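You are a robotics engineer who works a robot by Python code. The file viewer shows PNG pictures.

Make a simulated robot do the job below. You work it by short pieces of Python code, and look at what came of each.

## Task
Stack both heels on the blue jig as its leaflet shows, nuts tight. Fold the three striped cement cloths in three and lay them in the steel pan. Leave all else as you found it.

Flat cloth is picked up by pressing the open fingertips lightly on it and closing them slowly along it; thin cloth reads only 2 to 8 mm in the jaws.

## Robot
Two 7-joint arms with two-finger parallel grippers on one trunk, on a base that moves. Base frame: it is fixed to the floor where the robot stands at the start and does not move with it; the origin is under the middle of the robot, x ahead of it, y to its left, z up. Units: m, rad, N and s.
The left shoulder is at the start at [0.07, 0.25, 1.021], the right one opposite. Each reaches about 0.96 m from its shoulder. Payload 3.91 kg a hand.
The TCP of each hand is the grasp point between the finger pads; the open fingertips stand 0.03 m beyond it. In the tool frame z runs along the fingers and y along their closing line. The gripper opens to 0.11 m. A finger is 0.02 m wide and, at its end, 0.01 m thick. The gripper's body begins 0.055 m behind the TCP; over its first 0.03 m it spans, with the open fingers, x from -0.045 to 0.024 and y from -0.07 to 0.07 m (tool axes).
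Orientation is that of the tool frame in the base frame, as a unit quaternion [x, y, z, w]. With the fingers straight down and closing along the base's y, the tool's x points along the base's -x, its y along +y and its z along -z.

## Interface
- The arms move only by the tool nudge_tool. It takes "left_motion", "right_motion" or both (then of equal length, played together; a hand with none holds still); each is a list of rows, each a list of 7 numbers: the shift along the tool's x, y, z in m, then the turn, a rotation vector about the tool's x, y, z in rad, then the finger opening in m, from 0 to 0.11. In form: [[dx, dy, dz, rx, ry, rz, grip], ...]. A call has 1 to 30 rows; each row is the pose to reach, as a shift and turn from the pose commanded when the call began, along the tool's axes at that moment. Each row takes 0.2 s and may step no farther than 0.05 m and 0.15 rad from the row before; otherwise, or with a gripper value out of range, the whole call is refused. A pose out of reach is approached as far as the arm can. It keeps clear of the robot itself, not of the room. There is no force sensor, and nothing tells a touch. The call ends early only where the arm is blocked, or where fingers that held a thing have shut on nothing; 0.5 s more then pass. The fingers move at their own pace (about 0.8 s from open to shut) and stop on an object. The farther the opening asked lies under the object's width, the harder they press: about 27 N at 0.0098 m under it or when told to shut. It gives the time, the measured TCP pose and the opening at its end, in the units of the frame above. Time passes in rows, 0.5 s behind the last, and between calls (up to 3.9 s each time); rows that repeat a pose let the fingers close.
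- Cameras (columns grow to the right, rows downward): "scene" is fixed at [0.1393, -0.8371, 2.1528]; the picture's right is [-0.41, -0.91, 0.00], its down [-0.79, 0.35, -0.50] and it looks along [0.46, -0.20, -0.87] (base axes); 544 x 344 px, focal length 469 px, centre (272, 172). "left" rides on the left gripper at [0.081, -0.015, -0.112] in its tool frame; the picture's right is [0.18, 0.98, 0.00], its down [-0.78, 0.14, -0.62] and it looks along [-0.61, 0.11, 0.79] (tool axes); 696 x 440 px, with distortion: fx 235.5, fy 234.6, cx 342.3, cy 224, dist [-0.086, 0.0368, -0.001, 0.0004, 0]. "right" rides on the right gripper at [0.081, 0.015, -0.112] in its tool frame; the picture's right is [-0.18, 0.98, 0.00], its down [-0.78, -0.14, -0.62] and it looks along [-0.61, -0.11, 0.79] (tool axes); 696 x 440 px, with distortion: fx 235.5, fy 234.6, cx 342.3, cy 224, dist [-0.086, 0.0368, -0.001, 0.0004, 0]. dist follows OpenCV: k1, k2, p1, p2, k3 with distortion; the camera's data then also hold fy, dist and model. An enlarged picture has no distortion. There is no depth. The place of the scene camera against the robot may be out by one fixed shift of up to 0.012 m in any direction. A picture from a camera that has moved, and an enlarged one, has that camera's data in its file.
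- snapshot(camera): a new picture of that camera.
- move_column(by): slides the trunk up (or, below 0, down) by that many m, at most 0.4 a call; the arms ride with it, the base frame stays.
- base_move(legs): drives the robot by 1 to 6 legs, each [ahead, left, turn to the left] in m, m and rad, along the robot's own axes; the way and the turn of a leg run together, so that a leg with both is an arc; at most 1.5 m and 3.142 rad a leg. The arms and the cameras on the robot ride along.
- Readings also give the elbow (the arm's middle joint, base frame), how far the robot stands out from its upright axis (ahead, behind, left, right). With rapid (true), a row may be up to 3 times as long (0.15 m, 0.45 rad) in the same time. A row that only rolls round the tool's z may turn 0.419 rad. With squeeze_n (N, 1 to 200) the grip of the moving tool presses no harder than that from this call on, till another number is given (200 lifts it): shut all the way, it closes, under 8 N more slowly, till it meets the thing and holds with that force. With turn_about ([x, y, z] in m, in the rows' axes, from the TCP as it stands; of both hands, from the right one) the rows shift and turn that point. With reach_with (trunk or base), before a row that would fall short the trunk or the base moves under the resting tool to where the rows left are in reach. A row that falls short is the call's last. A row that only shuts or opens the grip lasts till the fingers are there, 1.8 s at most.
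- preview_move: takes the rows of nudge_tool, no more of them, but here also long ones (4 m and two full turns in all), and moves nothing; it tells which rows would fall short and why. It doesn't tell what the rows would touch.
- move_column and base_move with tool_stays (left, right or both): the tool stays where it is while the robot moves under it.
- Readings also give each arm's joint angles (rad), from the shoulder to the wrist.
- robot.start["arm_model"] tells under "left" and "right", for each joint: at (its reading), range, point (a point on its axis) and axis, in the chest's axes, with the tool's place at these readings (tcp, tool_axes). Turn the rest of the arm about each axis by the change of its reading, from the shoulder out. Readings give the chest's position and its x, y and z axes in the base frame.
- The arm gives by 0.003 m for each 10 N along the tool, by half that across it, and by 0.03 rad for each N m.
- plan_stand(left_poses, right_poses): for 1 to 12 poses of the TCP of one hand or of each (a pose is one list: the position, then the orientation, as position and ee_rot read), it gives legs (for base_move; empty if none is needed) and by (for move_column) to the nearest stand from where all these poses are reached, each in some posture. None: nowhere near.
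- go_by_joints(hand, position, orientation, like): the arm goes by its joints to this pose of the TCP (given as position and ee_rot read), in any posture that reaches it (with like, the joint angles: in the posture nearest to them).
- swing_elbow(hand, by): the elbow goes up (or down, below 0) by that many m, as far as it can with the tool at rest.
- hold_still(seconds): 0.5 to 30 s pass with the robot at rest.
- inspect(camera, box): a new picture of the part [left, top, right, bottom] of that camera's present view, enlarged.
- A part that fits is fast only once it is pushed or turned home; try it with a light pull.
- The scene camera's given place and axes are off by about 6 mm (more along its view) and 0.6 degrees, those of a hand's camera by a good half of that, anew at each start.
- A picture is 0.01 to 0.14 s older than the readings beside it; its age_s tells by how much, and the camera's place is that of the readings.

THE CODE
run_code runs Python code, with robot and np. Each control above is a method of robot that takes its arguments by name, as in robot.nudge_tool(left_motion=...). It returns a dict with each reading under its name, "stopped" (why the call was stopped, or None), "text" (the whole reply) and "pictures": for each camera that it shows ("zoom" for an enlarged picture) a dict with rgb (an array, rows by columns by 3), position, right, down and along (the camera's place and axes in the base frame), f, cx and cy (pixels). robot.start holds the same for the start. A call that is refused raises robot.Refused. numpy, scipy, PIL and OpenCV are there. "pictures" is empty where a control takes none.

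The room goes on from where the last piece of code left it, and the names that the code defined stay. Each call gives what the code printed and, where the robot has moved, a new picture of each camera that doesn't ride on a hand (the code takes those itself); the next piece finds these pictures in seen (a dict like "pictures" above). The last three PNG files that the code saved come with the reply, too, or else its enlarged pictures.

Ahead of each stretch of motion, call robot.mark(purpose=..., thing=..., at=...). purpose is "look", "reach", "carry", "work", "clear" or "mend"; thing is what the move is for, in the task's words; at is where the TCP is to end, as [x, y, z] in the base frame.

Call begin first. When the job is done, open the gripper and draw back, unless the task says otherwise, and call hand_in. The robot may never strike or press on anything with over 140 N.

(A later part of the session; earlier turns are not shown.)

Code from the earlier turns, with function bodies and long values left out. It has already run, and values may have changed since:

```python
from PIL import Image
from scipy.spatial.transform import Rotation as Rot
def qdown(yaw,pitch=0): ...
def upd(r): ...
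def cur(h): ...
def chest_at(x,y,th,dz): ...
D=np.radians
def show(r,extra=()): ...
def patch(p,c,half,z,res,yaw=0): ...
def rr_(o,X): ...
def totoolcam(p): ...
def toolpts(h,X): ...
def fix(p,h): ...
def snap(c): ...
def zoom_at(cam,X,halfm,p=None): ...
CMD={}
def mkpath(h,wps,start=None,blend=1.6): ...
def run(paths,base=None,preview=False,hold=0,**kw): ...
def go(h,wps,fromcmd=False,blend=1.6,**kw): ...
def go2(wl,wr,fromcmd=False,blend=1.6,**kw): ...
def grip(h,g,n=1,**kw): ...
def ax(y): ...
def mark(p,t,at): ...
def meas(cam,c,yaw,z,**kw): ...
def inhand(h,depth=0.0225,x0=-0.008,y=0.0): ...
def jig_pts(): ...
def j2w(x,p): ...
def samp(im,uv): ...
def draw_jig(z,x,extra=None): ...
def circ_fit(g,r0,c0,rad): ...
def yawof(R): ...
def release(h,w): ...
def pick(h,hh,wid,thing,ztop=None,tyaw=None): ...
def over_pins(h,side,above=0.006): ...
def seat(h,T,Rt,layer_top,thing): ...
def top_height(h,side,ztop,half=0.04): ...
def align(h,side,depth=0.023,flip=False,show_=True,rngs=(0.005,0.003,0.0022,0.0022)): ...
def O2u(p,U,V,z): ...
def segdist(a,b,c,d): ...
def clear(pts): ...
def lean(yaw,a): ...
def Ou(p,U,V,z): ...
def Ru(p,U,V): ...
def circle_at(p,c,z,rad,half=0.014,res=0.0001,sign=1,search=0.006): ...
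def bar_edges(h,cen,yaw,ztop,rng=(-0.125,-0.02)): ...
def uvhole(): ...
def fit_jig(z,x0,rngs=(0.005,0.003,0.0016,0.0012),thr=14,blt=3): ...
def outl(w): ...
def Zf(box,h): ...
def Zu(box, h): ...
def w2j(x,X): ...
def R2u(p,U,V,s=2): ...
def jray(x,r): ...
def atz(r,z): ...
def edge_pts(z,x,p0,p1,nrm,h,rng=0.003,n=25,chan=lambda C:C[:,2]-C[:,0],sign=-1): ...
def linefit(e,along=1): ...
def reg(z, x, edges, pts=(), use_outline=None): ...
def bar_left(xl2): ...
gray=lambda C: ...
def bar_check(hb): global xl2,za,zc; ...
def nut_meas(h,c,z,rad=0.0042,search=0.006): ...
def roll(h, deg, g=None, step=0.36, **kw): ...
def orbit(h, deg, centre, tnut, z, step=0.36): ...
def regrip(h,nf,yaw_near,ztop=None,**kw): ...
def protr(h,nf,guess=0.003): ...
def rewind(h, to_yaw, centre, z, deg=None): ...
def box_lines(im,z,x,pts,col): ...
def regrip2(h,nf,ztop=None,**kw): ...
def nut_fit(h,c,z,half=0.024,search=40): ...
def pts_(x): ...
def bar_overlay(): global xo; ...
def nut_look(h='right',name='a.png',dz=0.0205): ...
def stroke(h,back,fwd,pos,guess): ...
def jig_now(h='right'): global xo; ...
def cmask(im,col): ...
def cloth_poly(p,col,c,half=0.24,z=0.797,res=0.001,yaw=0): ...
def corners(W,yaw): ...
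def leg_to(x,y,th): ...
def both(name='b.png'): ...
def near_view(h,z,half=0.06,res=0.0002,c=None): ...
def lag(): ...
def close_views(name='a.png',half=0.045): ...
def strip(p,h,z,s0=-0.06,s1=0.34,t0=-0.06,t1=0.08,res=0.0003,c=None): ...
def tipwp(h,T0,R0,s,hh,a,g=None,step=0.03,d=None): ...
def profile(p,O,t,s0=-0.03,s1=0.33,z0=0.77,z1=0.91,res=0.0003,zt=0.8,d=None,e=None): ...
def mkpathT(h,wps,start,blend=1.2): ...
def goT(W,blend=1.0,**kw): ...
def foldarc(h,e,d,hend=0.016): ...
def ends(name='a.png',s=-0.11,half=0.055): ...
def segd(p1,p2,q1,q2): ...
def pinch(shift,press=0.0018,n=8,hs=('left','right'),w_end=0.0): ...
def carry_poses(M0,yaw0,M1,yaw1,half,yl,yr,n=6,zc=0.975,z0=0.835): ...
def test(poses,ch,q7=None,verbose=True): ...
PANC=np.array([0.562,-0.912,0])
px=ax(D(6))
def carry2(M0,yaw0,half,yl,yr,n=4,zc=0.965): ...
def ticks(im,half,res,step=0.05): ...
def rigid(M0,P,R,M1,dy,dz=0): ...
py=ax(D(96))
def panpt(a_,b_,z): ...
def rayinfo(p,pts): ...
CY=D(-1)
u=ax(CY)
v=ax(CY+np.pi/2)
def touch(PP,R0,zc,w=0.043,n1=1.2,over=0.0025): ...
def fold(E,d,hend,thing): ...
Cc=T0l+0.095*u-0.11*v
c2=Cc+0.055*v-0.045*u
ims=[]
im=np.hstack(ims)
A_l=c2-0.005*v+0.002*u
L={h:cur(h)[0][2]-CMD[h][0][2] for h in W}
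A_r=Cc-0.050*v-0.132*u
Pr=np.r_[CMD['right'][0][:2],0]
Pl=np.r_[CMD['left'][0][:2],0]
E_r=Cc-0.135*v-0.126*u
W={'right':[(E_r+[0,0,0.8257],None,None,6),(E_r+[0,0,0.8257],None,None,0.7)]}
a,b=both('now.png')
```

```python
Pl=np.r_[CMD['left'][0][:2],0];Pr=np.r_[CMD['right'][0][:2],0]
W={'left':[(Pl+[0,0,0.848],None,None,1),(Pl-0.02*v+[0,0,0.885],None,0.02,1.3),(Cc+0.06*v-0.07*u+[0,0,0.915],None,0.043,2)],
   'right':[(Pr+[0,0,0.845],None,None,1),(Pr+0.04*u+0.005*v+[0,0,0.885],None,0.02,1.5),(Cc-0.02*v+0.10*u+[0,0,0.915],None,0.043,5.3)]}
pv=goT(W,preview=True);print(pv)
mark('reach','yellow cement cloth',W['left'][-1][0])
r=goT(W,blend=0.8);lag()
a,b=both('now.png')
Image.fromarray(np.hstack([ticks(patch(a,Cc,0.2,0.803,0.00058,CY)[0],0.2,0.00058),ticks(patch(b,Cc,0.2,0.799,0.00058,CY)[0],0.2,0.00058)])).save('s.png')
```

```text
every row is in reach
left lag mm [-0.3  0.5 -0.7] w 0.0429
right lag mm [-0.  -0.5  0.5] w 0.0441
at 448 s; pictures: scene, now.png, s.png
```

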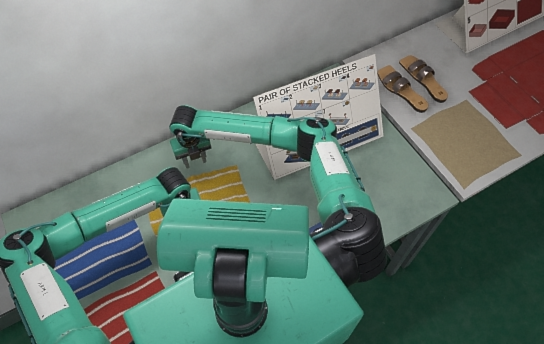

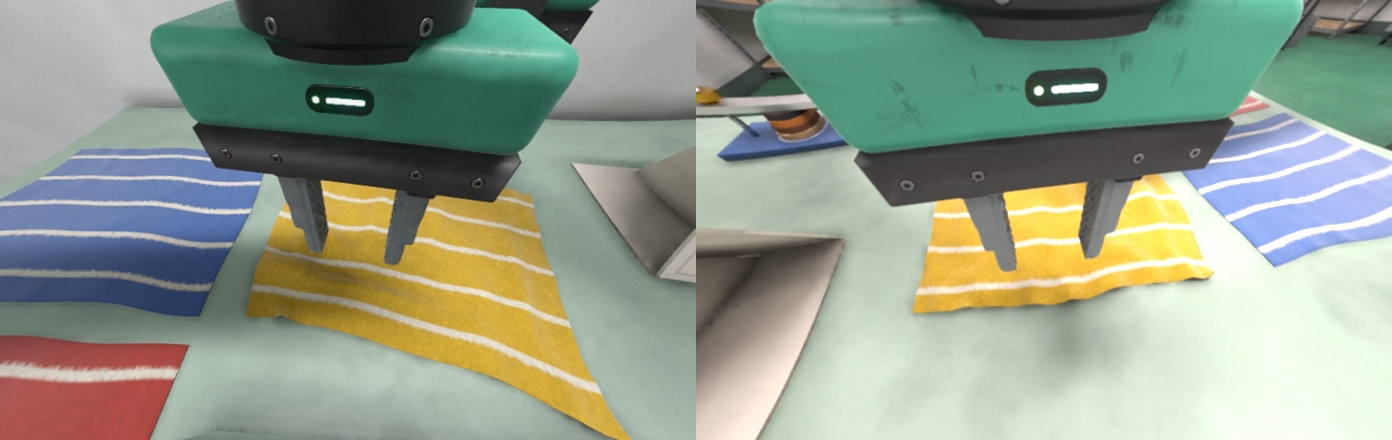

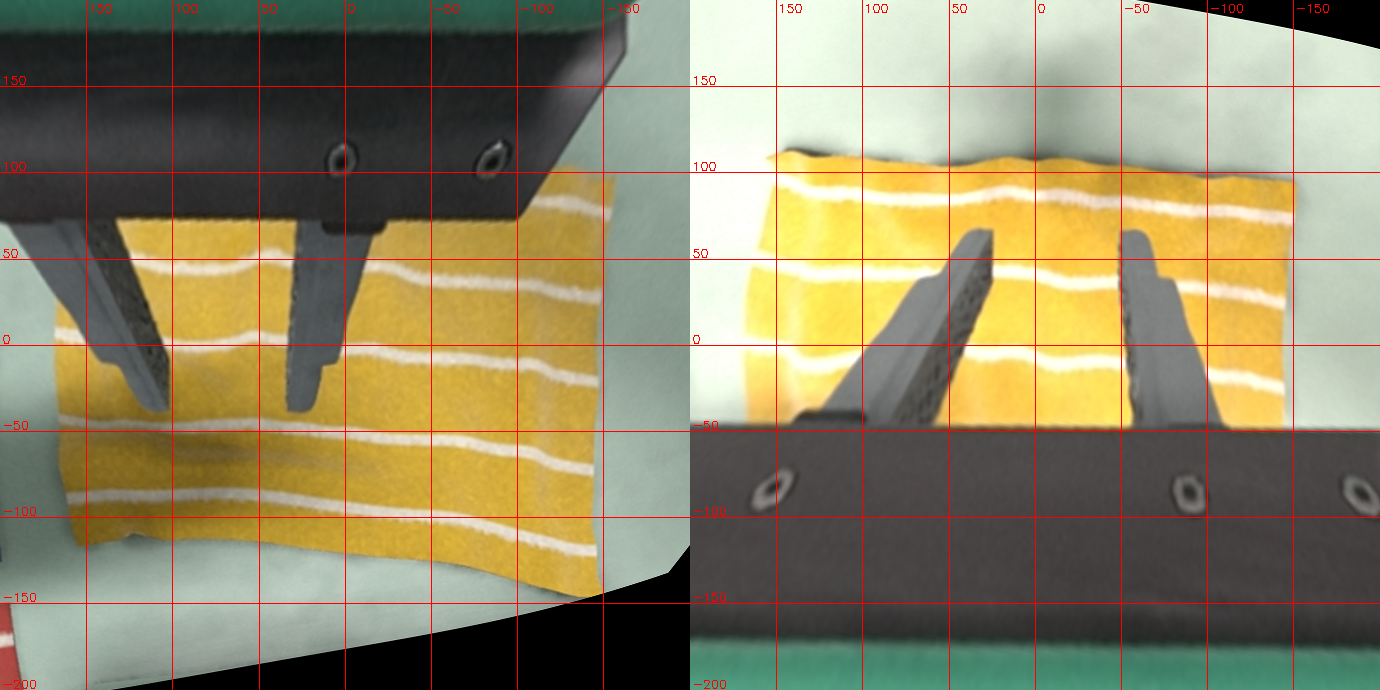

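```python
def zig_poses(M0,yaw0,half,yl,yr,z0=0.833,zf=0.837,dz0=0.17):
    yaw1=D(-84);M1=PANC+0.058*px
    seq=[(M0,yaw0,z0+dz0,0)]+[(M0+(M1-M0)*t,yaw0+(yaw1-yaw0)*t,z0+dz0+(0.265-dz0)*min(1,t*2),0) for t in(0.25,0.5,0.75,1)]
    seq+=[(PANC+a_*px,yaw1,zf+hh,tl) for a_,hh,tl in((0.058,0.2,0),(0,0.148,0),(-0.058,0.097,0),(-0.008,0.062,8),(0.037,0.009,20))]
    out=[]
    for M,y,z,tl in seq:
        Q=Rot.from_rotvec(-D(tl)*np.cross(px,[0,0,1]));o={}
        for h,sgn,yy in(('left',-1,yl),('right',1,yr)):
            R=Q*qdown(y+yy);o[h]=(np.r_[M[:2],z-0.03]+sgn*half*ax(y)-R.apply([0,0,0.03]),R)
        out.append(o)
    return out
M0=Cc+0.058*v-0.003*u
for cz in(1.50,1.45):
  ch=chest_at(0.2643+0.004,-0.8804,0.137,cz-1.0205)
  for yl,yr,q7 in((D(10),-np.pi+D(10),dict(left=-1.7,right=0.9)),(D(10),0,dict(left=-1.7,right=-2.2))):
    print(cz,yl,yr);test(zig_poses(M0,D(-2),0.095,yl,yr,dz0=cz-1.33),ch,q7)
```

```text
1.5 0.17453292519943295 -2.9670597283903604
 l [ 1.14  0.2  -1.87  1.54 -2.    1.21 -1.65] e0.000 m0.60 elb[ 0.65 -0.51  1.33] r [ 0.99  0.19 -1.37  1.   -2.09  1.33  0.81] e0.000 m0.60 elb[ 0.71 -1.13  1.29] d0.156
 l [ 1.24  0.28 -1.92  1.79 -2.    1.24 -1.86] e0.000 m0.65 elb[ 0.65 -0.48  1.37] r [ 0.94  0.42 -1.31  1.44 -2.14  1.48  1.33] e0.000 m0.53 elb[ 0.69 -1.22  1.28] d0.189
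 l [ 1.34  0.33 -1.94  1.98 -1.96  1.26 -2.1 ] e0.000 m0.53 elb[ 0.66 -0.46  1.41] r [ 0.86  0.59 -1.22  1.81 -2.15  1.62  1.81] e0.000 m0.39 elb[ 0.66 -1.29  1.28] d0.190
 l [ 1.38  0.33 -2.01  2.06 -1.98  1.23 -2.37] e0.000 m0.46 elb[ 0.66 -0.46  1.42] r [ 0.7   0.7  -1.18  2.07 -2.23  1.66  2.27] e0.000 m0.34 elb[ 0.61 -1.33  1.27] d0.190
 l [ 1.41  0.29 -2.07  2.1  -2.    1.2  -2.64] e0.000 m0.36 elb[ 0.67 -0.47  1.43] r [ 0.52  0.78 -1.15  2.29 -2.34  1.71  2.72] e0.000 m0.22 elb[ 0.56 -1.36  1.25] d0.190
 l [ 1.31  0.26 -2.13  1.99 -2.1   1.14 -2.65] e0.000 m0.35 elb[ 0.66 -0.48  1.39] r [ 0.46  0.77 -1.2   2.17 -2.44  1.59  2.67] e0.000 m0.33 elb[ 0.55 -1.36  1.24] d0.190
 l [ 1.17  0.23 -2.2   1.99 -2.28  1.15 -2.53] e0.000 m0.37 elb[ 0.65 -0.5   1.34] r [ 0.33  0.78 -1.29  2.16 -2.61  1.49  2.72] e0.000 m0.25 elb[ 0.51 -1.37  1.22] d0.190
 l [ 1.02  0.19 -2.27  1.94 -2.44  1.16 -2.43] e0.000 m0.30 elb[ 0.62 -0.52  1.28] r [ 0.22  0.77 -1.37  2.11 -2.78  1.39  2.78] e0.000 m0.09 elb[ 0.48 -1.37  1.21] d0.190
 l [ 1.04  0.21 -2.22  1.73 -2.16  0.99 -2.74] e0.000 m0.26 elb[ 0.62 -0.51  1.29] r [ 0.31  0.7  -1.31  1.89 -2.51  1.35  2.6 ] e0.000 m0.35 elb[ 0.51 -1.35  1.2 ] d0.190
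 l [ 1.18 -0.03 -2.55  1.45 -1.6   0.61 -2.98] e0.015 m0.02 elb[ 0.67 -0.6   1.33] r [ 0.38  0.56 -1.25  1.53 -2.25  1.37  2.34] e0.000 m0.62 elb[ 0.53 -1.29  1.18] d0.193
1.5 0.17453292519943295 0
 l [ 1.14  0.2  -1.87  1.54 -2.    1.21 -1.65] e0.000 m0.60 elb[ 0.65 -0.51  1.33] r [ 0.99  0.19 -1.36  1.   -2.1   1.34 -2.16] e0.000 m0.60 elb[ 0.71 -1.13  1.29] d0.155
 l [ 1.24  0.28 -1.92  1.79 -2.    1.24 -1.86] e0.000 m0.65 elb[ 0.65 -0.48  1.37] r [ 0.92  0.41 -1.29  1.44 -2.15  1.49 -1.65] e0.000 m0.52 elb[ 0.69 -1.22  1.28] d0.189
 l [ 1.34  0.33 -1.94  1.98 -1.96  1.26 -2.1 ] e0.000 m0.53 elb[ 0.66 -0.46  1.41] r [ 0.84  0.58 -1.2   1.81 -2.16  1.63 -1.16] e0.000 m0.38 elb[ 0.66 -1.28  1.28] d0.190
 l [ 1.38  0.33 -2.01  2.06 -1.98  1.23 -2.37] e0.000 m0.46 elb[ 0.66 -0.46  1.42] r [ 0.69  0.7  -1.15  2.07 -2.24  1.68 -0.71] e0.000 m0.33 elb[ 0.61 -1.33  1.26] d0.190
 l [ 1.41  0.29 -2.07  2.1  -2.    1.2  -2.64] e0.000 m0.36 elb[ 0.67 -0.47  1.43] r [ 0.5   0.77 -1.12  2.29 -2.35  1.73 -0.26] e0.000 m0.22 elb[ 0.56 -1.36  1.24] d0.190
 l [ 1.31  0.26 -2.13  1.99 -2.1   1.14 -2.65] e0.000 m0.35 elb[ 0.66 -0.48  1.39] r [ 0.44  0.77 -1.18  2.17 -2.45  1.6  -0.31] e0.000 m0.34 elb[ 0.54 -1.36  1.23] d0.190
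 l [ 1.17  0.23 -2.2   1.99 -2.28  1.15 -2.53] e0.000 m0.37 elb[ 0.65 -0.5   1.34] r [ 0.31  0.78 -1.26  2.16 -2.62  1.5  -0.26] e0.000 m0.24 elb[ 0.51 -1.37  1.22] d0.190
 l [ 1.02  0.19 -2.27  1.94 -2.44  1.16 -2.43] e0.000 m0.30 elb[ 0.62 -0.52  1.28] r [ 0.2   0.77 -1.34  2.11 -2.78  1.39 -0.21] e0.000 m0.08 elb[ 0.47 -1.37  1.21] d0.190
 l [ 1.04  0.21 -2.22  1.73 -2.16  0.99 -2.74] e0.000 m0.26 elb[ 0.62 -0.51  1.29] r [ 0.29  0.7  -1.28  1.89 -2.52  1.36 -0.38] e0.000 m0.34 elb[ 0.5  -1.35  1.2 ] d0.190
 l [ 1.18 -0.03 -2.55  1.45 -1.6   0.61 -2.98] e0.015 m0.02 elb[ 0.67 -0.6   1.33] r [ 0.37  0.56 -1.23  1.53 -2.26  1.38 -0.63] e0.000 m0.60 elb[ 0.53 -1.29  1.18] d0.193
1.45 0.17453292519943295 -2.9670597283903604
 l [ 1.14  0.2  -1.87  1.54 -2.    1.21 -1.65] e0.000 m0.60 elb[ 0.65 -0.51  1.28] r [ 0.99  0.19 -1.37  1.   -2.09  1.33  0.81] e0.000 m0.60 elb[ 0.71 -1.13  1.24] d0.156
 l [ 1.27  0.29 -1.89  1.83 -1.96  1.27 -1.85] e0.000 m0.67 elb[ 0.66 -0.47  1.33] r [ 0.96  0.43 -1.29  1.48 -2.11  1.52  1.35] e0.000 m0.49 elb[ 0.7  -1.22  1.24] d0.189
 l [ 1.4   0.35 -1.88  2.05 -1.88  1.33 -2.09] e0.000 m0.46 elb[ 0.66 -0.45  1.38] r [ 0.92  0.6  -1.19  1.87 -2.08  1.7   1.85] e0.000 m0.31 elb[ 0.67 -1.29  1.25] d0.190
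 l [ 1.43  0.35 -1.93  2.13 -1.9   1.3  -2.37] e0.000 m0.39 elb[ 0.66 -0.45  1.39] r [ 0.78  0.71 -1.15  2.13 -2.13  1.75  2.31] e0.000 m0.26 elb[ 0.63 -1.33  1.23] d0.190
 l [ 1.46  0.32 -1.97  2.17 -1.91  1.28 -2.65] e0.000 m0.34 elb[ 0.67 -0.46  1.4 ] r [ 0.61  0.79 -1.12  2.37 -2.22  1.8   2.78] e0.000 m0.14 elb[ 0.58 -1.36  1.22] d0.190
 l [ 1.36  0.3  -2.05  2.08 -2.03  1.22 -2.66] e0.000 m0.35 elb[ 0.66 -0.47  1.36] r [ 0.54  0.79 -1.19  2.27 -2.35  1.68  2.72] e0.000 m0.24 elb[ 0.56 -1.36  1.2 ] d0.190
 l [ 1.23  0.26 -2.13  2.1  -2.22  1.23 -2.52] e0.000 m0.42 elb[ 0.65 -0.49  1.31] r [ 0.4   0.81 -1.29  2.28 -2.54  1.58  2.77] e0.000 m0.23 elb[ 0.53 -1.37  1.19] d0.190
 l [ 1.08  0.22 -2.21  2.07 -2.39  1.25 -2.41] e0.000 m0.35 elb[ 0.63 -0.51  1.26] r [ 0.28  0.81 -1.38  2.24 -2.73  1.49  2.82] e0.000 m0.13 elb[ 0.49 -1.38  1.17] d0.190
 l [ 1.09  0.25 -2.16  1.86 -2.14  1.08 -2.71] e0.000 m0.29 elb[ 0.63 -0.49  1.26] r [ 0.36  0.75 -1.31  2.03 -2.47  1.44  2.66] e0.000 m0.34 elb[ 0.52 -1.36  1.17] d0.190
 l [ 1.27  0.01 -2.5   1.57 -1.57  0.66 -2.98] e0.010 m0.02 elb[ 0.68 -0.58  1.32] r [ 0.42  0.62 -1.26  1.68 -2.21  1.44  2.42] e0.000 m0.57 elb[ 0.54 -1.31  1.15] d0.191
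1.45 0.17453292519943295 0
 l [ 1.14  0.2  -1.87  1.54 -2.    1.21 -1.65] e0.000 m0.60 elb[ 0.65 -0.51  1.28] r [ 0.99  0.19 -1.36  1.   -2.1   1.34 -2.16] e0.000 m0.60 elb[ 0.71 -1.13  1.24] d0.155
 l [ 1.27  0.29 -1.89  1.83 -1.96  1.27 -1.85] e0.000 m0.67 elb[ 0.66 -0.47  1.33] r [ 0.95  0.43 -1.28  1.48 -2.12  1.53 -1.63] e0.000 m0.48 elb[ 0.7  -1.22  1.24] d0.189
 l [ 1.4   0.35 -1.88  2.05 -1.88  1.33 -2.09] e0.000 m0.46 elb[ 0.66 -0.45  1.38] r [ 0.9   0.59 -1.17  1.87 -2.09  1.71 -1.12] e0.000 m0.30 elb[ 0.67 -1.29  1.25] d0.190
 l [ 1.43  0.35 -1.93  2.13 -1.9   1.3  -2.37] e0.000 m0.39 elb[ 0.66 -0.45  1.39] r [ 0.76  0.71 -1.12  2.14 -2.14  1.76 -0.66] e0.000 m0.25 elb[ 0.63 -1.33  1.23] d0.190
 l [ 1.46  0.32 -1.97  2.17 -1.91  1.28 -2.65] e0.000 m0.34 elb[ 0.67 -0.46  1.4 ] r [ 0.59  0.78 -1.09  2.37 -2.23  1.82 -0.2 ] e0.000 m0.14 elb[ 0.58 -1.36  1.21] d0.190
 l [ 1.36  0.3  -2.05  2.08 -2.03  1.22 -2.66] e0.000 m0.35 elb[ 0.66 -0.47  1.36] r [ 0.52  0.78 -1.16  2.27 -2.36  1.69 -0.25] e0.000 m0.24 elb[ 0.56 -1.36  1.2 ] d0.190
 l [ 1.23  0.26 -2.13  2.1  -2.22  1.23 -2.52] e0.000 m0.42 elb[ 0.65 -0.49  1.31] r [ 0.38  0.8  -1.26  2.28 -2.55  1.59 -0.21] e0.000 m0.23 elb[ 0.52 -1.37  1.18] d0.190
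 l [ 1.08  0.22 -2.21  2.07 -2.39  1.25 -2.41] e0.000 m0.35 elb[ 0.63 -0.51  1.26] r [ 0.25  0.8  -1.36  2.24 -2.73  1.49 -0.16] e0.000 m0.13 elb[ 0.49 -1.38  1.17] d0.190
 l [ 1.09  0.25 -2.16  1.86 -2.14  1.08 -2.71] e0.000 m0.29 elb[ 0.63 -0.49  1.26] r [ 0.34  0.74 -1.29  2.03 -2.47  1.45 -0.32] e0.000 m0.39 elb[ 0.51 -1.36  1.16] d0.190
 l [ 1.27  0.01 -2.5   1.57 -1.57  0.66 -2.98] e0.010 m0.02 elb[ 0.68 -0.58  1.32] r [ 0.41  0.62 -1.24  1.68 -2.22  1.45 -0.56] e0.000 m0.55 elb[ 0.54 -1.31  1.15] d0.191
at 448 s; pictures: none, as the robot has not moved
```

```python
R0={'left':qdown(CY+D(10)),'right':qdown(CY-np.pi+D(10))}
PP={'left':Cc+0.058*v-0.092*u,'right':Cc+0.056*v+0.084*u};zc={'left':0.8331,'right':0.8283}
W={h:[(np.r_[PP[h][:2],zc[h]+0.035],R0[h],0.043,2.2),(np.r_[PP[h][:2],zc[h]+0.007],None,None,1.3),(np.r_[PP[h][:2],zc[h]-0.002],None,None,1.8)] for h in PP}
mark('reach','yellow cement cloth: third line',W['left'][-1][0])
r=goT(W,blend=0.7);lag();close_views('n1.png',0.06)
if min(cur(h)[0][2]-CMD[h][0][2] for h in PP)>0.001:
    mark('work','yellow cement cloth: pinch the third line',cur('left')[0])
    r=pinch(0*v,n=6)
    T0={h:cur(h)[0]+[0,0,-0.03] for h in('left','right')};print(T0)
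    a,b=both('now.png')
    Image.fromarray(np.vstack([strip(b,'right',0.799,-0.24,0.13,c=T0['right']),strip(a,'left',0.803,-0.24,0.13,c=T0['left'])])).save('s.png')
```

```text
left lag mm [-0.9  0.5  2.1] w 0.0429
right lag mm [ 0.8 -0.3  1.9] w 0.0433
left lag mm [-0.1  0.6  1.8] w 0.0031
right lag mm [ 0.6 -0.5  1.8] w 0.0035
{'left': array([ 0.7489, -0.8435,  0.8032]), 'right': array([ 0.9255, -0.8497,  0.7982])}
at 467 s; pictures: scene, n1.png, now.png, s.png
```

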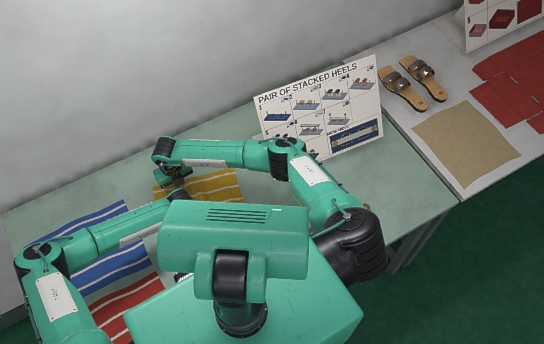

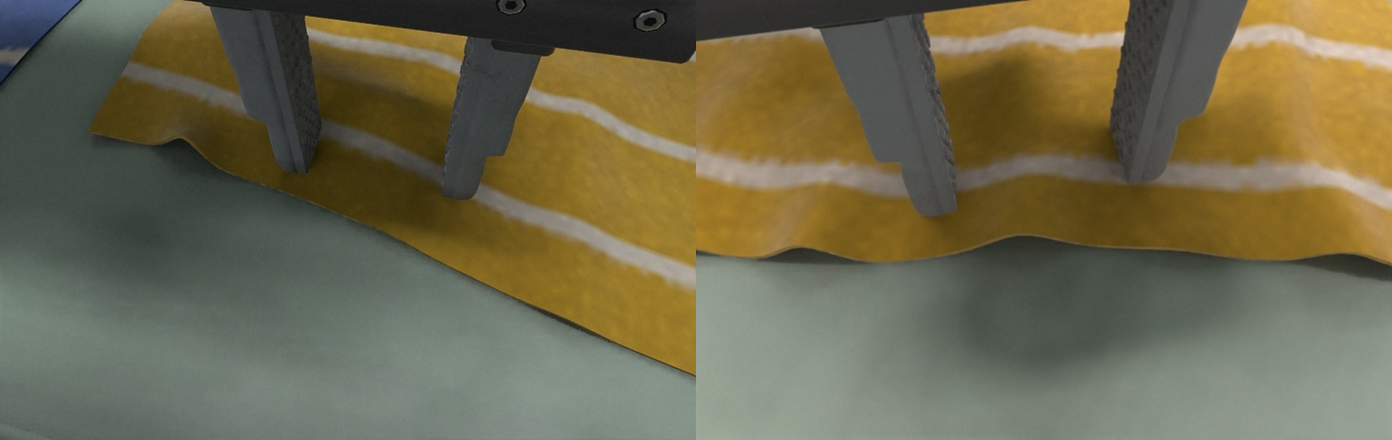

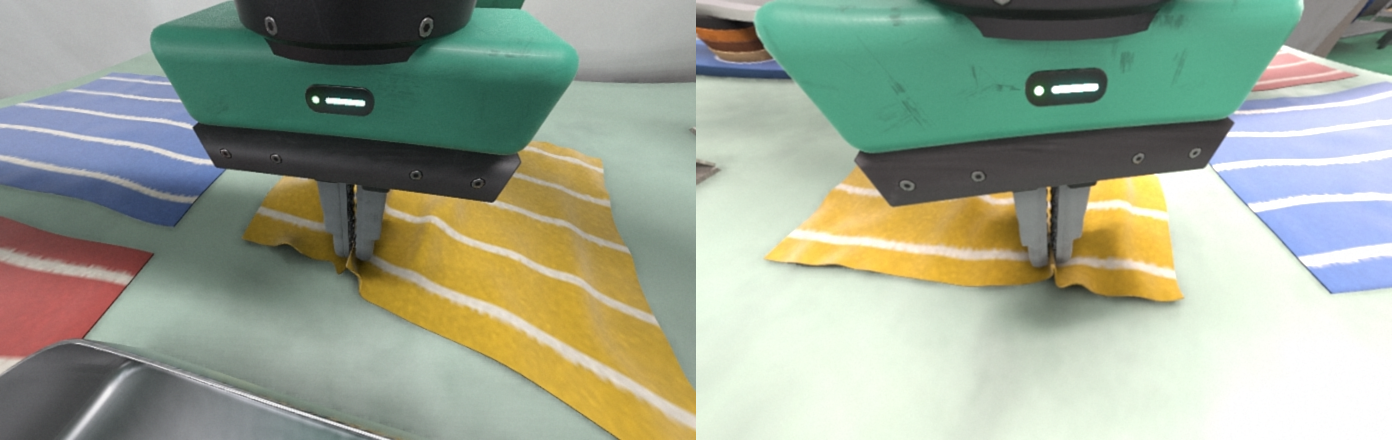

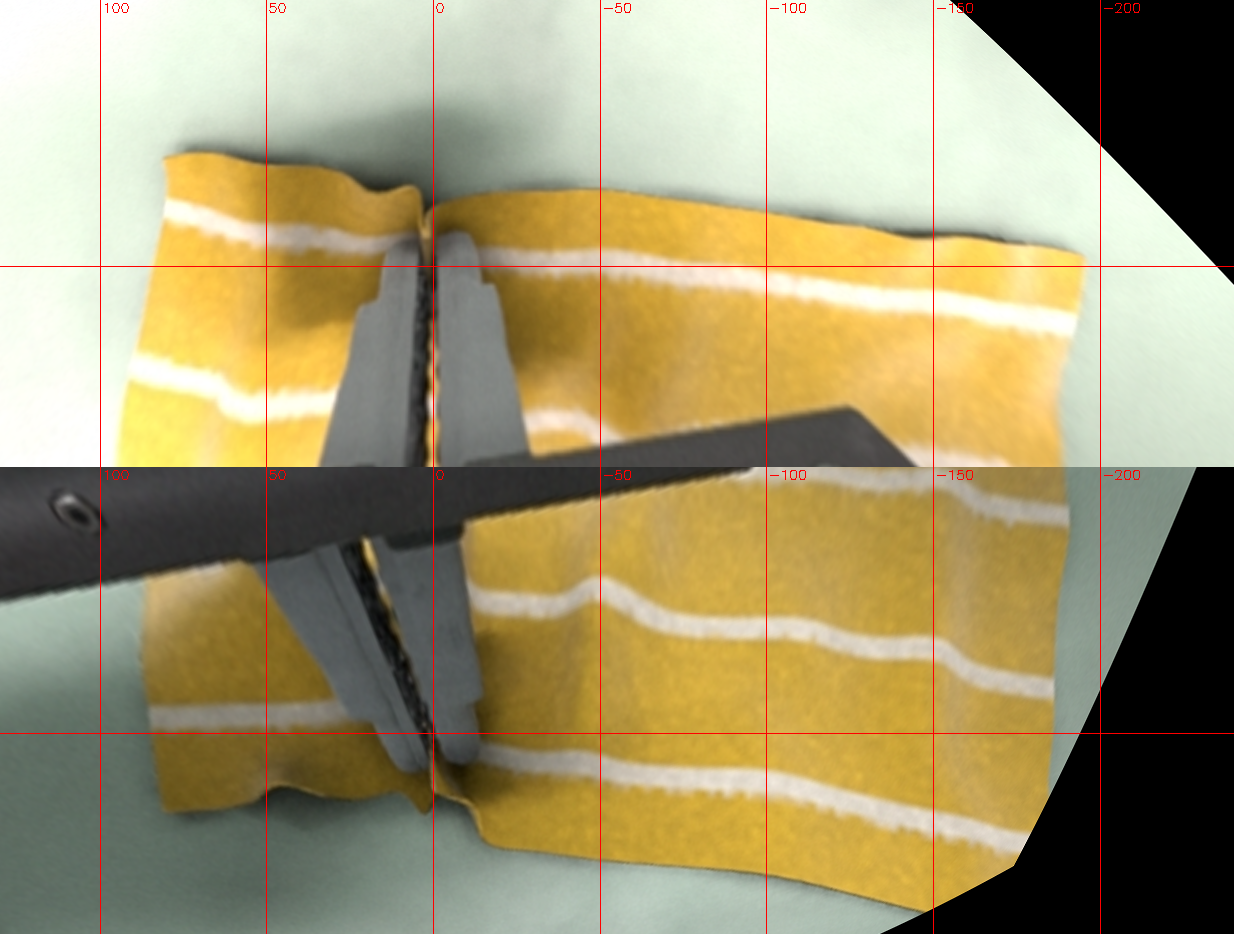

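```python
TB={h:cur(h)[0].copy() for h in('left','right')};sgu={'left':-1,'right':1}
W={h:[(TB[h]+[0,0,0.03]+sgu[h]*0.002*u,None,None,1.5),(TB[h]+[0,0,0.085]-0.015*v+sgu[h]*0.004*u,None,None,1.7)] for h in TB}
mark('work','yellow cement cloth: lift it folded at the third line',TB['left']+[0,0,0.24])
r=goT(W,blend=0.5);lag()
r=upd(robot.move_column(by=0.15))
for h in CMD: CMD[h]=(CMD[h][0]+[0,0,0.15],CMD[h][1])
lag();show(r);a,b=both('now.png')
Mh=(CMD['left'][0]+CMD['right'][0])/2;dline=CMD['right'][0]-CMD['left'][0];Y0=np.arctan2(dline[1],dline[0]);DH=np.linalg.norm(dline[:2]);print(np.degrees(Y0),DH)
DY=D(-84)-Y0;M1=PANC+0.003*px+0.056*px
W={h:[] for h in CMD}
for t,tr,dz,n in((0.12,0.15,0.022,2),(0.4,0.45,0.026,3.3),(0.72,0.75,0.026,3.3),(1,1,0.022,2.8)):
    for h in W:
        P,R=rigid(Mh,*CMD[h],Mh+(M1-Mh)*t,DY*tr,dz+(0.004*t if h=='right' else 0));W[h].append((P,R,None,n))
print(W['left'][-1][0],W['right'][-1][0]);pv=goT(W,preview=True);print(pv)
```

```text
left lag mm [-0.4  0.6  0.2] w 0.0023
right lag mm [-0.  -0.5 -0.5] w 0.0023
left lag mm [ 0.3  1.2 -1.4] w 0.0023
right lag mm [ 0.3 -0.2 -1.3] w 0.0023
t 470.7 stopped None
left [ 0.7449 -0.8572  1.0668] ypr [9.1 0.1 0. ] w 0.0023 q [ 1.24  0.21 -1.78  1.68 -1.93  1.34 -1.57] elb [ 0.66 -0.51  1.35]
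right [ 0.9295 -0.865   1.0619] ypr [-171.3   -0.1    0.4] w 0.0023 q [ 1.08  0.31 -1.37  1.24 -2.03  1.47  0.89] elb [ 0.72 -1.17  1.3 ]
base [0.2643, -0.8804, 0.137] chest [0.2735, -0.8763, 1.4812]
-1.9669183245558444 0.1847076092805938
[ 0.611  -0.814   1.0902] [ 0.6303 -0.9977  1.0892]
every row is in reach
at 472 s; pictures: scene, now.png
```

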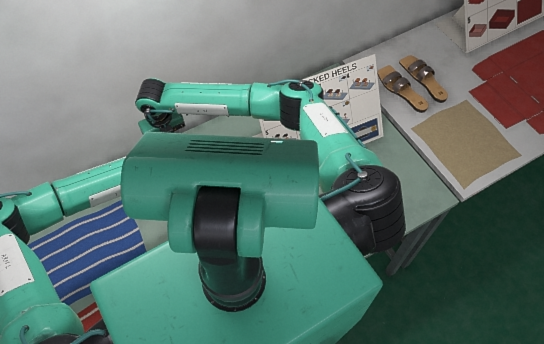

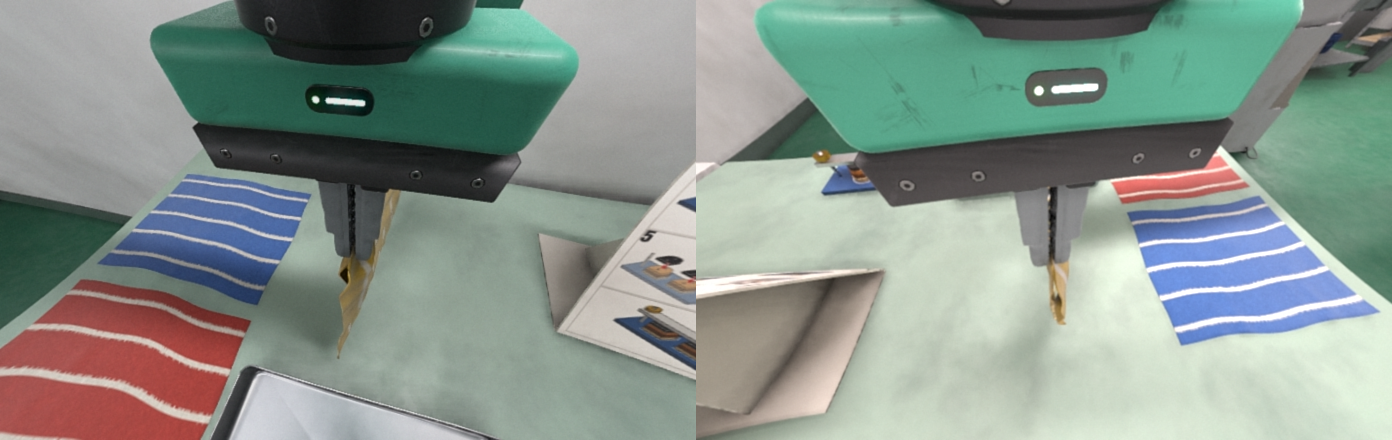

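```python
M1=PANC+0.059*px-0.010*py
W={h:[] for h in CMD}
for t,tr,dz,n in((0.12,0.15,0.022,2),(0.4,0.45,0.026,3.3),(0.72,0.75,0.026,3.3),(1,1,0.018,3.3)):
    for h in W:
        P,R=rigid(Mh,*CMD[h],Mh+(M1-Mh)*t,DY*tr,dz+(0.004*t if h=='right' else 0));W[h].append((P,R,None,n))
mark('carry','yellow cement cloth',W['left'][-1][0])
r=goT(W,blend=1.4,hold=1);lag();show(r)
a,b=both('now.png')
Image.fromarray(np.hstack([ticks(patch(a,PANC,0.2,0.847,0.0006,D(6))[0],0.2,0.0006),ticks(patch(b,PANC,0.2,0.845,0.0006,D(6))[0],0.2,0.0006)])).save('s.png')
```

```text
left lag mm [ 0.   1.2 -0.3] w 0.0023
right lag mm [ 0.7 -0.1 -0.3] w 0.0027
t 474.9 stopped None
left [ 0.6121 -0.8227  1.0859] ypr [-73.2  -0.3  -0.4] w 0.0023 q [ 1.38  0.28 -2.    2.1  -2.    1.25 -2.63] elb [ 0.67 -0.48  1.4 ]
right [ 0.6321 -1.0077  1.0849] ypr [107.    0.3   0. ] w 0.0027 q [ 0.6   0.83 -1.21  2.31 -2.3   1.68  2.74] elb [ 0.57 -1.37  1.25]
base [0.2643, -0.8804, 0.137] chest [0.2718, -0.877, 1.4812]
at 475 s; pictures: scene, now.png, s.png
```

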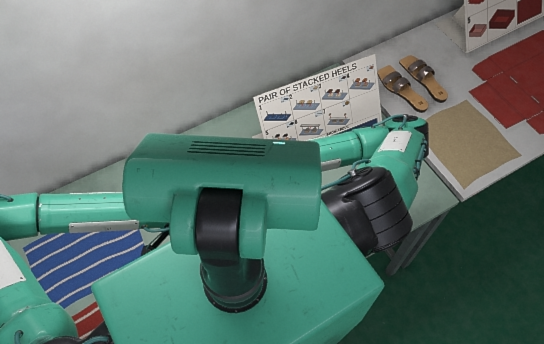

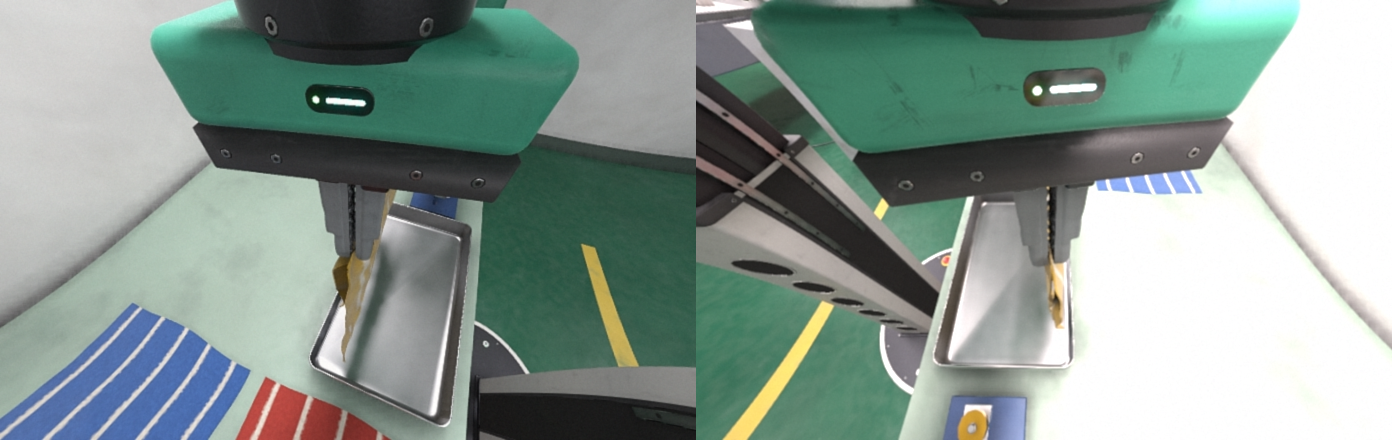

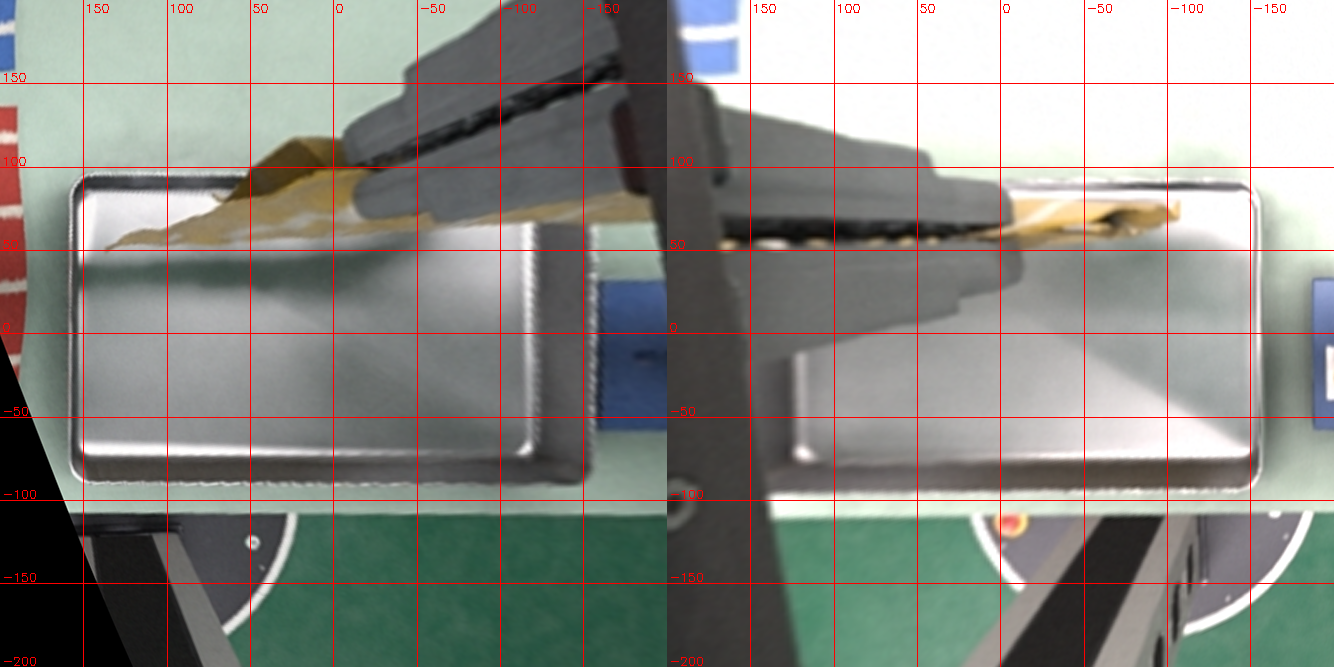

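```python
ZF={'left':0.837,'right':0.836};PY={h:(CMD[h][0]-PANC)@py for h in CMD};DX={'left':0.001,'right':-0.003};print(PY)
def lay(seq): return {h:[(panpt(a_+DX[h],PY[h],ZF[h]+hh),None,None,n) for a_,hh,n in seq] for h in PY}
SA=[(0.061,0.204,1.6),(0.003,0.148,3),(-0.051,0.095,3)];SB=[(-0.034,0.087,1.2),(-0.006,0.063,1.8),(0.022,0.032,1.8),(0.035,0.009,1.5)]
pv=goT(lay(SA+SB),preview=True);print(pv)
if 'every row' in pv:
    mark('work','yellow cement cloth: lay it folded in the pan',lay(SB)['left'][-1][0])
    r=goT(lay(SA),blend=0.7);lag();show(r)
    a,b=both('now.png');close_views('a.png',0.1)
    Image.fromarray(np.hstack([ticks(patch(a,PANC,0.17,0.808,0.0005,D(6))[0],0.17,0.0005),ticks(patch(b,PANC,0.17,0.807,0.0005,D(6))[0],0.17,0.0005)])).save('s.png')
```

```text
{'left': np.float64(0.08235380464029682), 'right': np.float64(-0.10235380464029695)}
every row is in reach
left lag mm [-0.9  0.7  0. ] w 0.0023
right lag mm [ 0.3 -0.2 -0.2] w 0.0027
t 478.6 stopped None
left [ 0.5028 -0.8346  0.932 ] ypr [-72.9  -0.4  -0.4] w 0.0023 q [ 1.04  0.18 -2.22  1.96 -2.4   1.19 -2.42] elb [ 0.63 -0.52  1.27]
right [ 0.5193 -1.0196  0.9308] ypr [107.   -0.1   0.1] w 0.0027 q [ 0.3   0.82 -1.44  2.15 -2.74  1.39  2.8 ] elb [ 0.49 -1.38  1.21]
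base [0.2643, -0.8804, 0.137] chest [0.27, -0.8777, 1.4812]
at 479 s; pictures: scene, now.png, a.png, s.png
```

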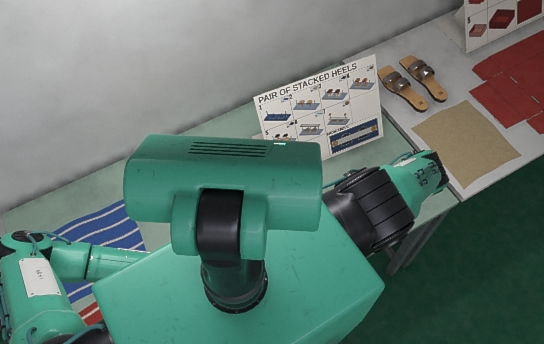

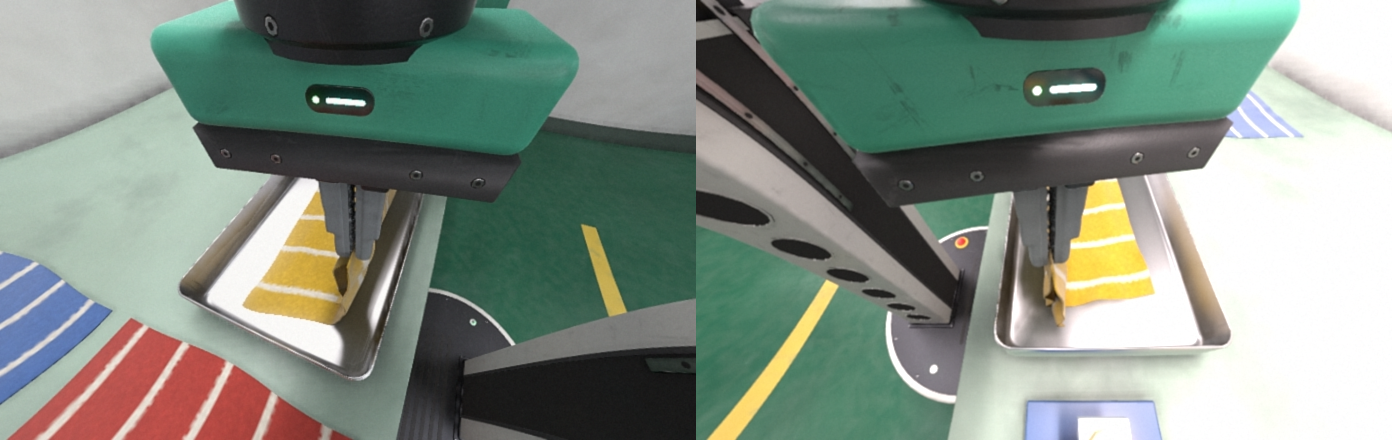

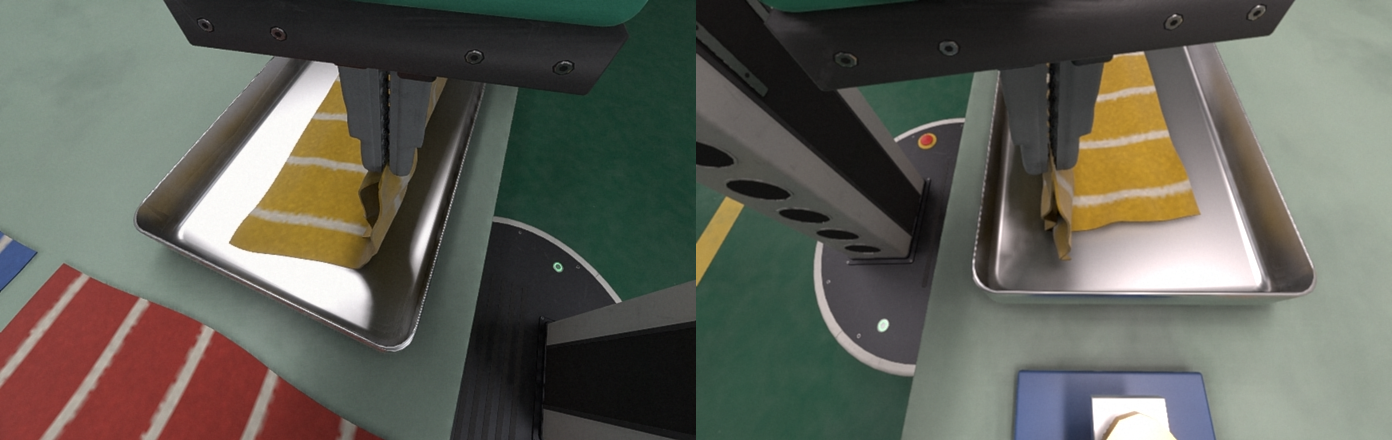

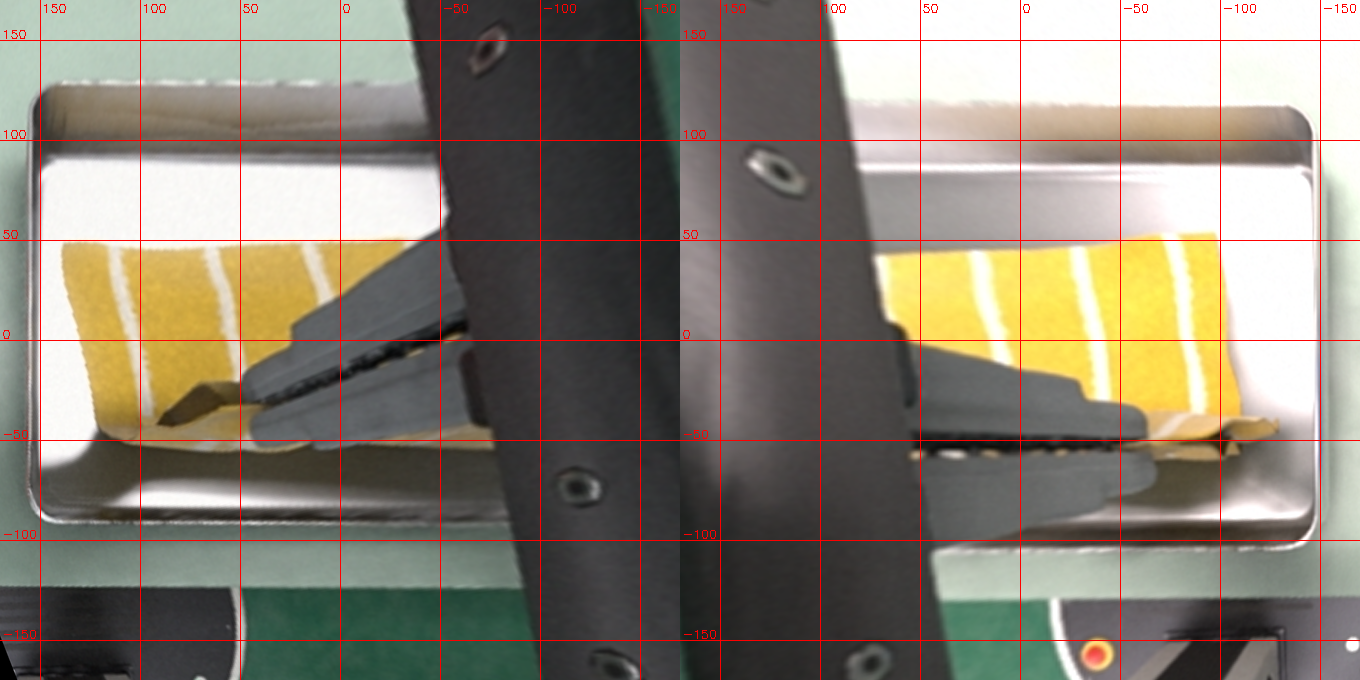

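```python
SB=[(-0.034,0.087,1.3),(-0.007,0.063,1.8),(0.020,0.032,1.8),(0.032,0.010,1.5)]
mark('work','yellow cement cloth: lay it folded in the pan',lay(SB)['left'][-1][0])
r=goT(lay(SB),blend=0.7);lag()
a,b=both('n1.png')
W={h:[(CMD[h][0]+[0,0,0.001],None,0.03,2.5)] for h in PY}
mark('clear','folded yellow cement cloth',W['left'][-1][0])
r=goT(W,blend=0.3);lag()
a,b=both('now.png');close_views('a.png',0.07)
```

```text
left lag mm [-0.5 -0.1  0. ] w 0.0023
right lag mm [ 0.4 -0.2  0.9] w 0.0027
left lag mm [-1.1 -0.2  0.4] w 0.0296
right lag mm [ 0.2 -1.2  0.1] w 0.03
at 482 s; pictures: scene, n1.png, now.png, a.png
```

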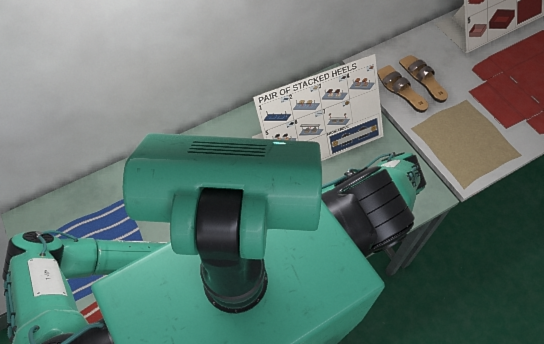

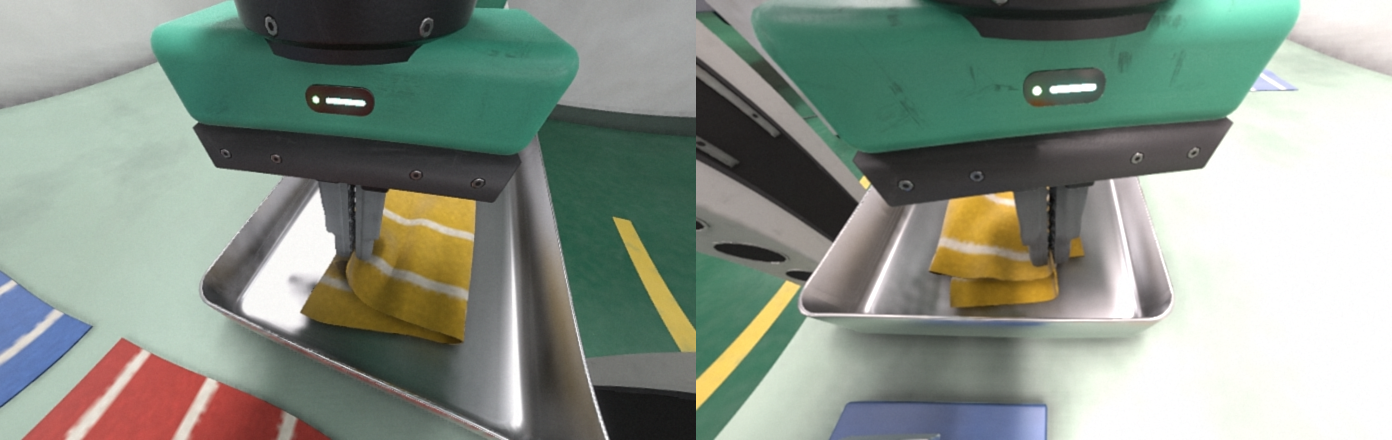

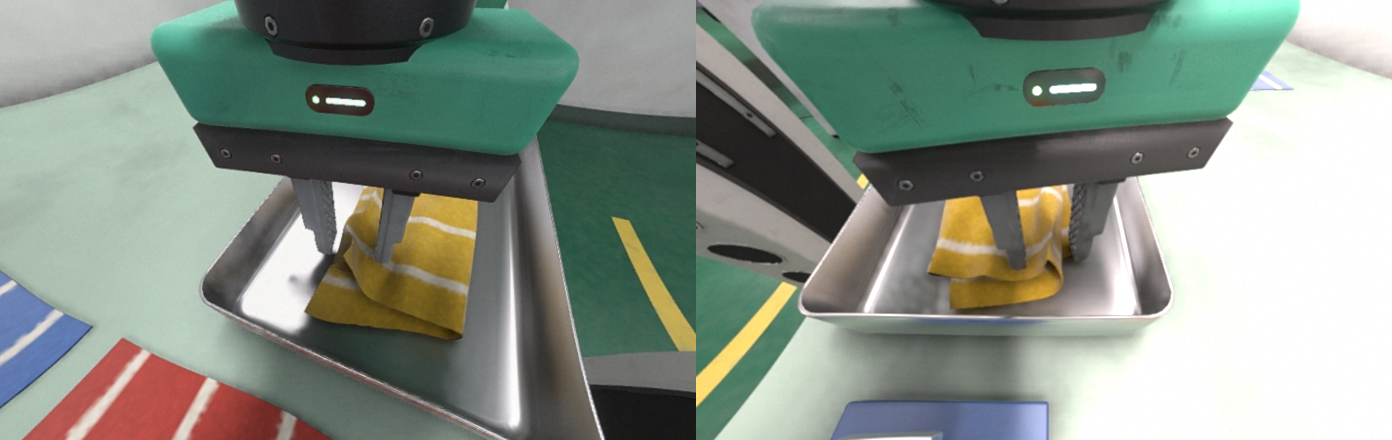

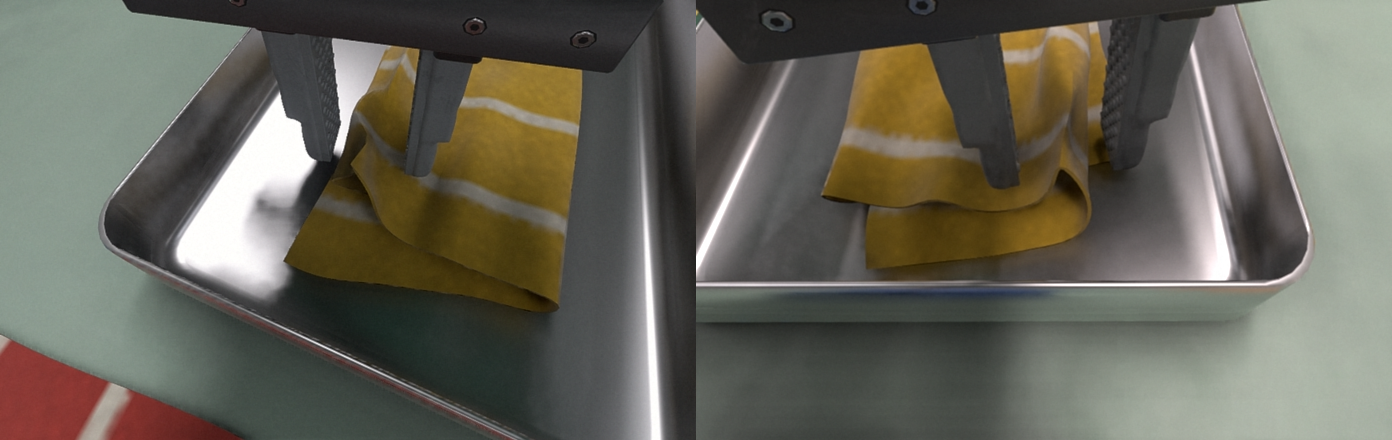

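```python
W={h:[(panpt(a_+DX[h],PY[h],ZF[h]+hh),None,g,n) for a_,hh,g,n in((0.028,0.036,0.03,1.3),(0.024,0.038,0.0,1.7),(0.030,0.02,None,1),(0.044,0.006,None,1.8),(0.044,0.006,None,0.6),(0.044,0.05,None,1.6))] for h in PY}
pv=goT(W,preview=True);print(pv)
mark('work','folded yellow cement cloth: press the fold flat',W['left'][3][0])
r=goT(W,blend=0.4);lag()
a,b=both('now.png');close_views('a.png',0.08)
Image.fromarray(np.hstack([ticks(patch(a,PANC,0.17,0.811,0.0005,D(6))[0],0.17,0.0005),ticks(patch(b,PANC,0.17,0.810,0.0005,D(6))[0],0.17,0.0005)])).save('s.png')
```

```text
every row is in reach
left lag mm [-0.   0.5 -0.1] w 0.0
right lag mm [ 0.3 -0.8 -0.4] w 0.0
at 484 s; pictures: scene, now.png, a.png, s.png
```

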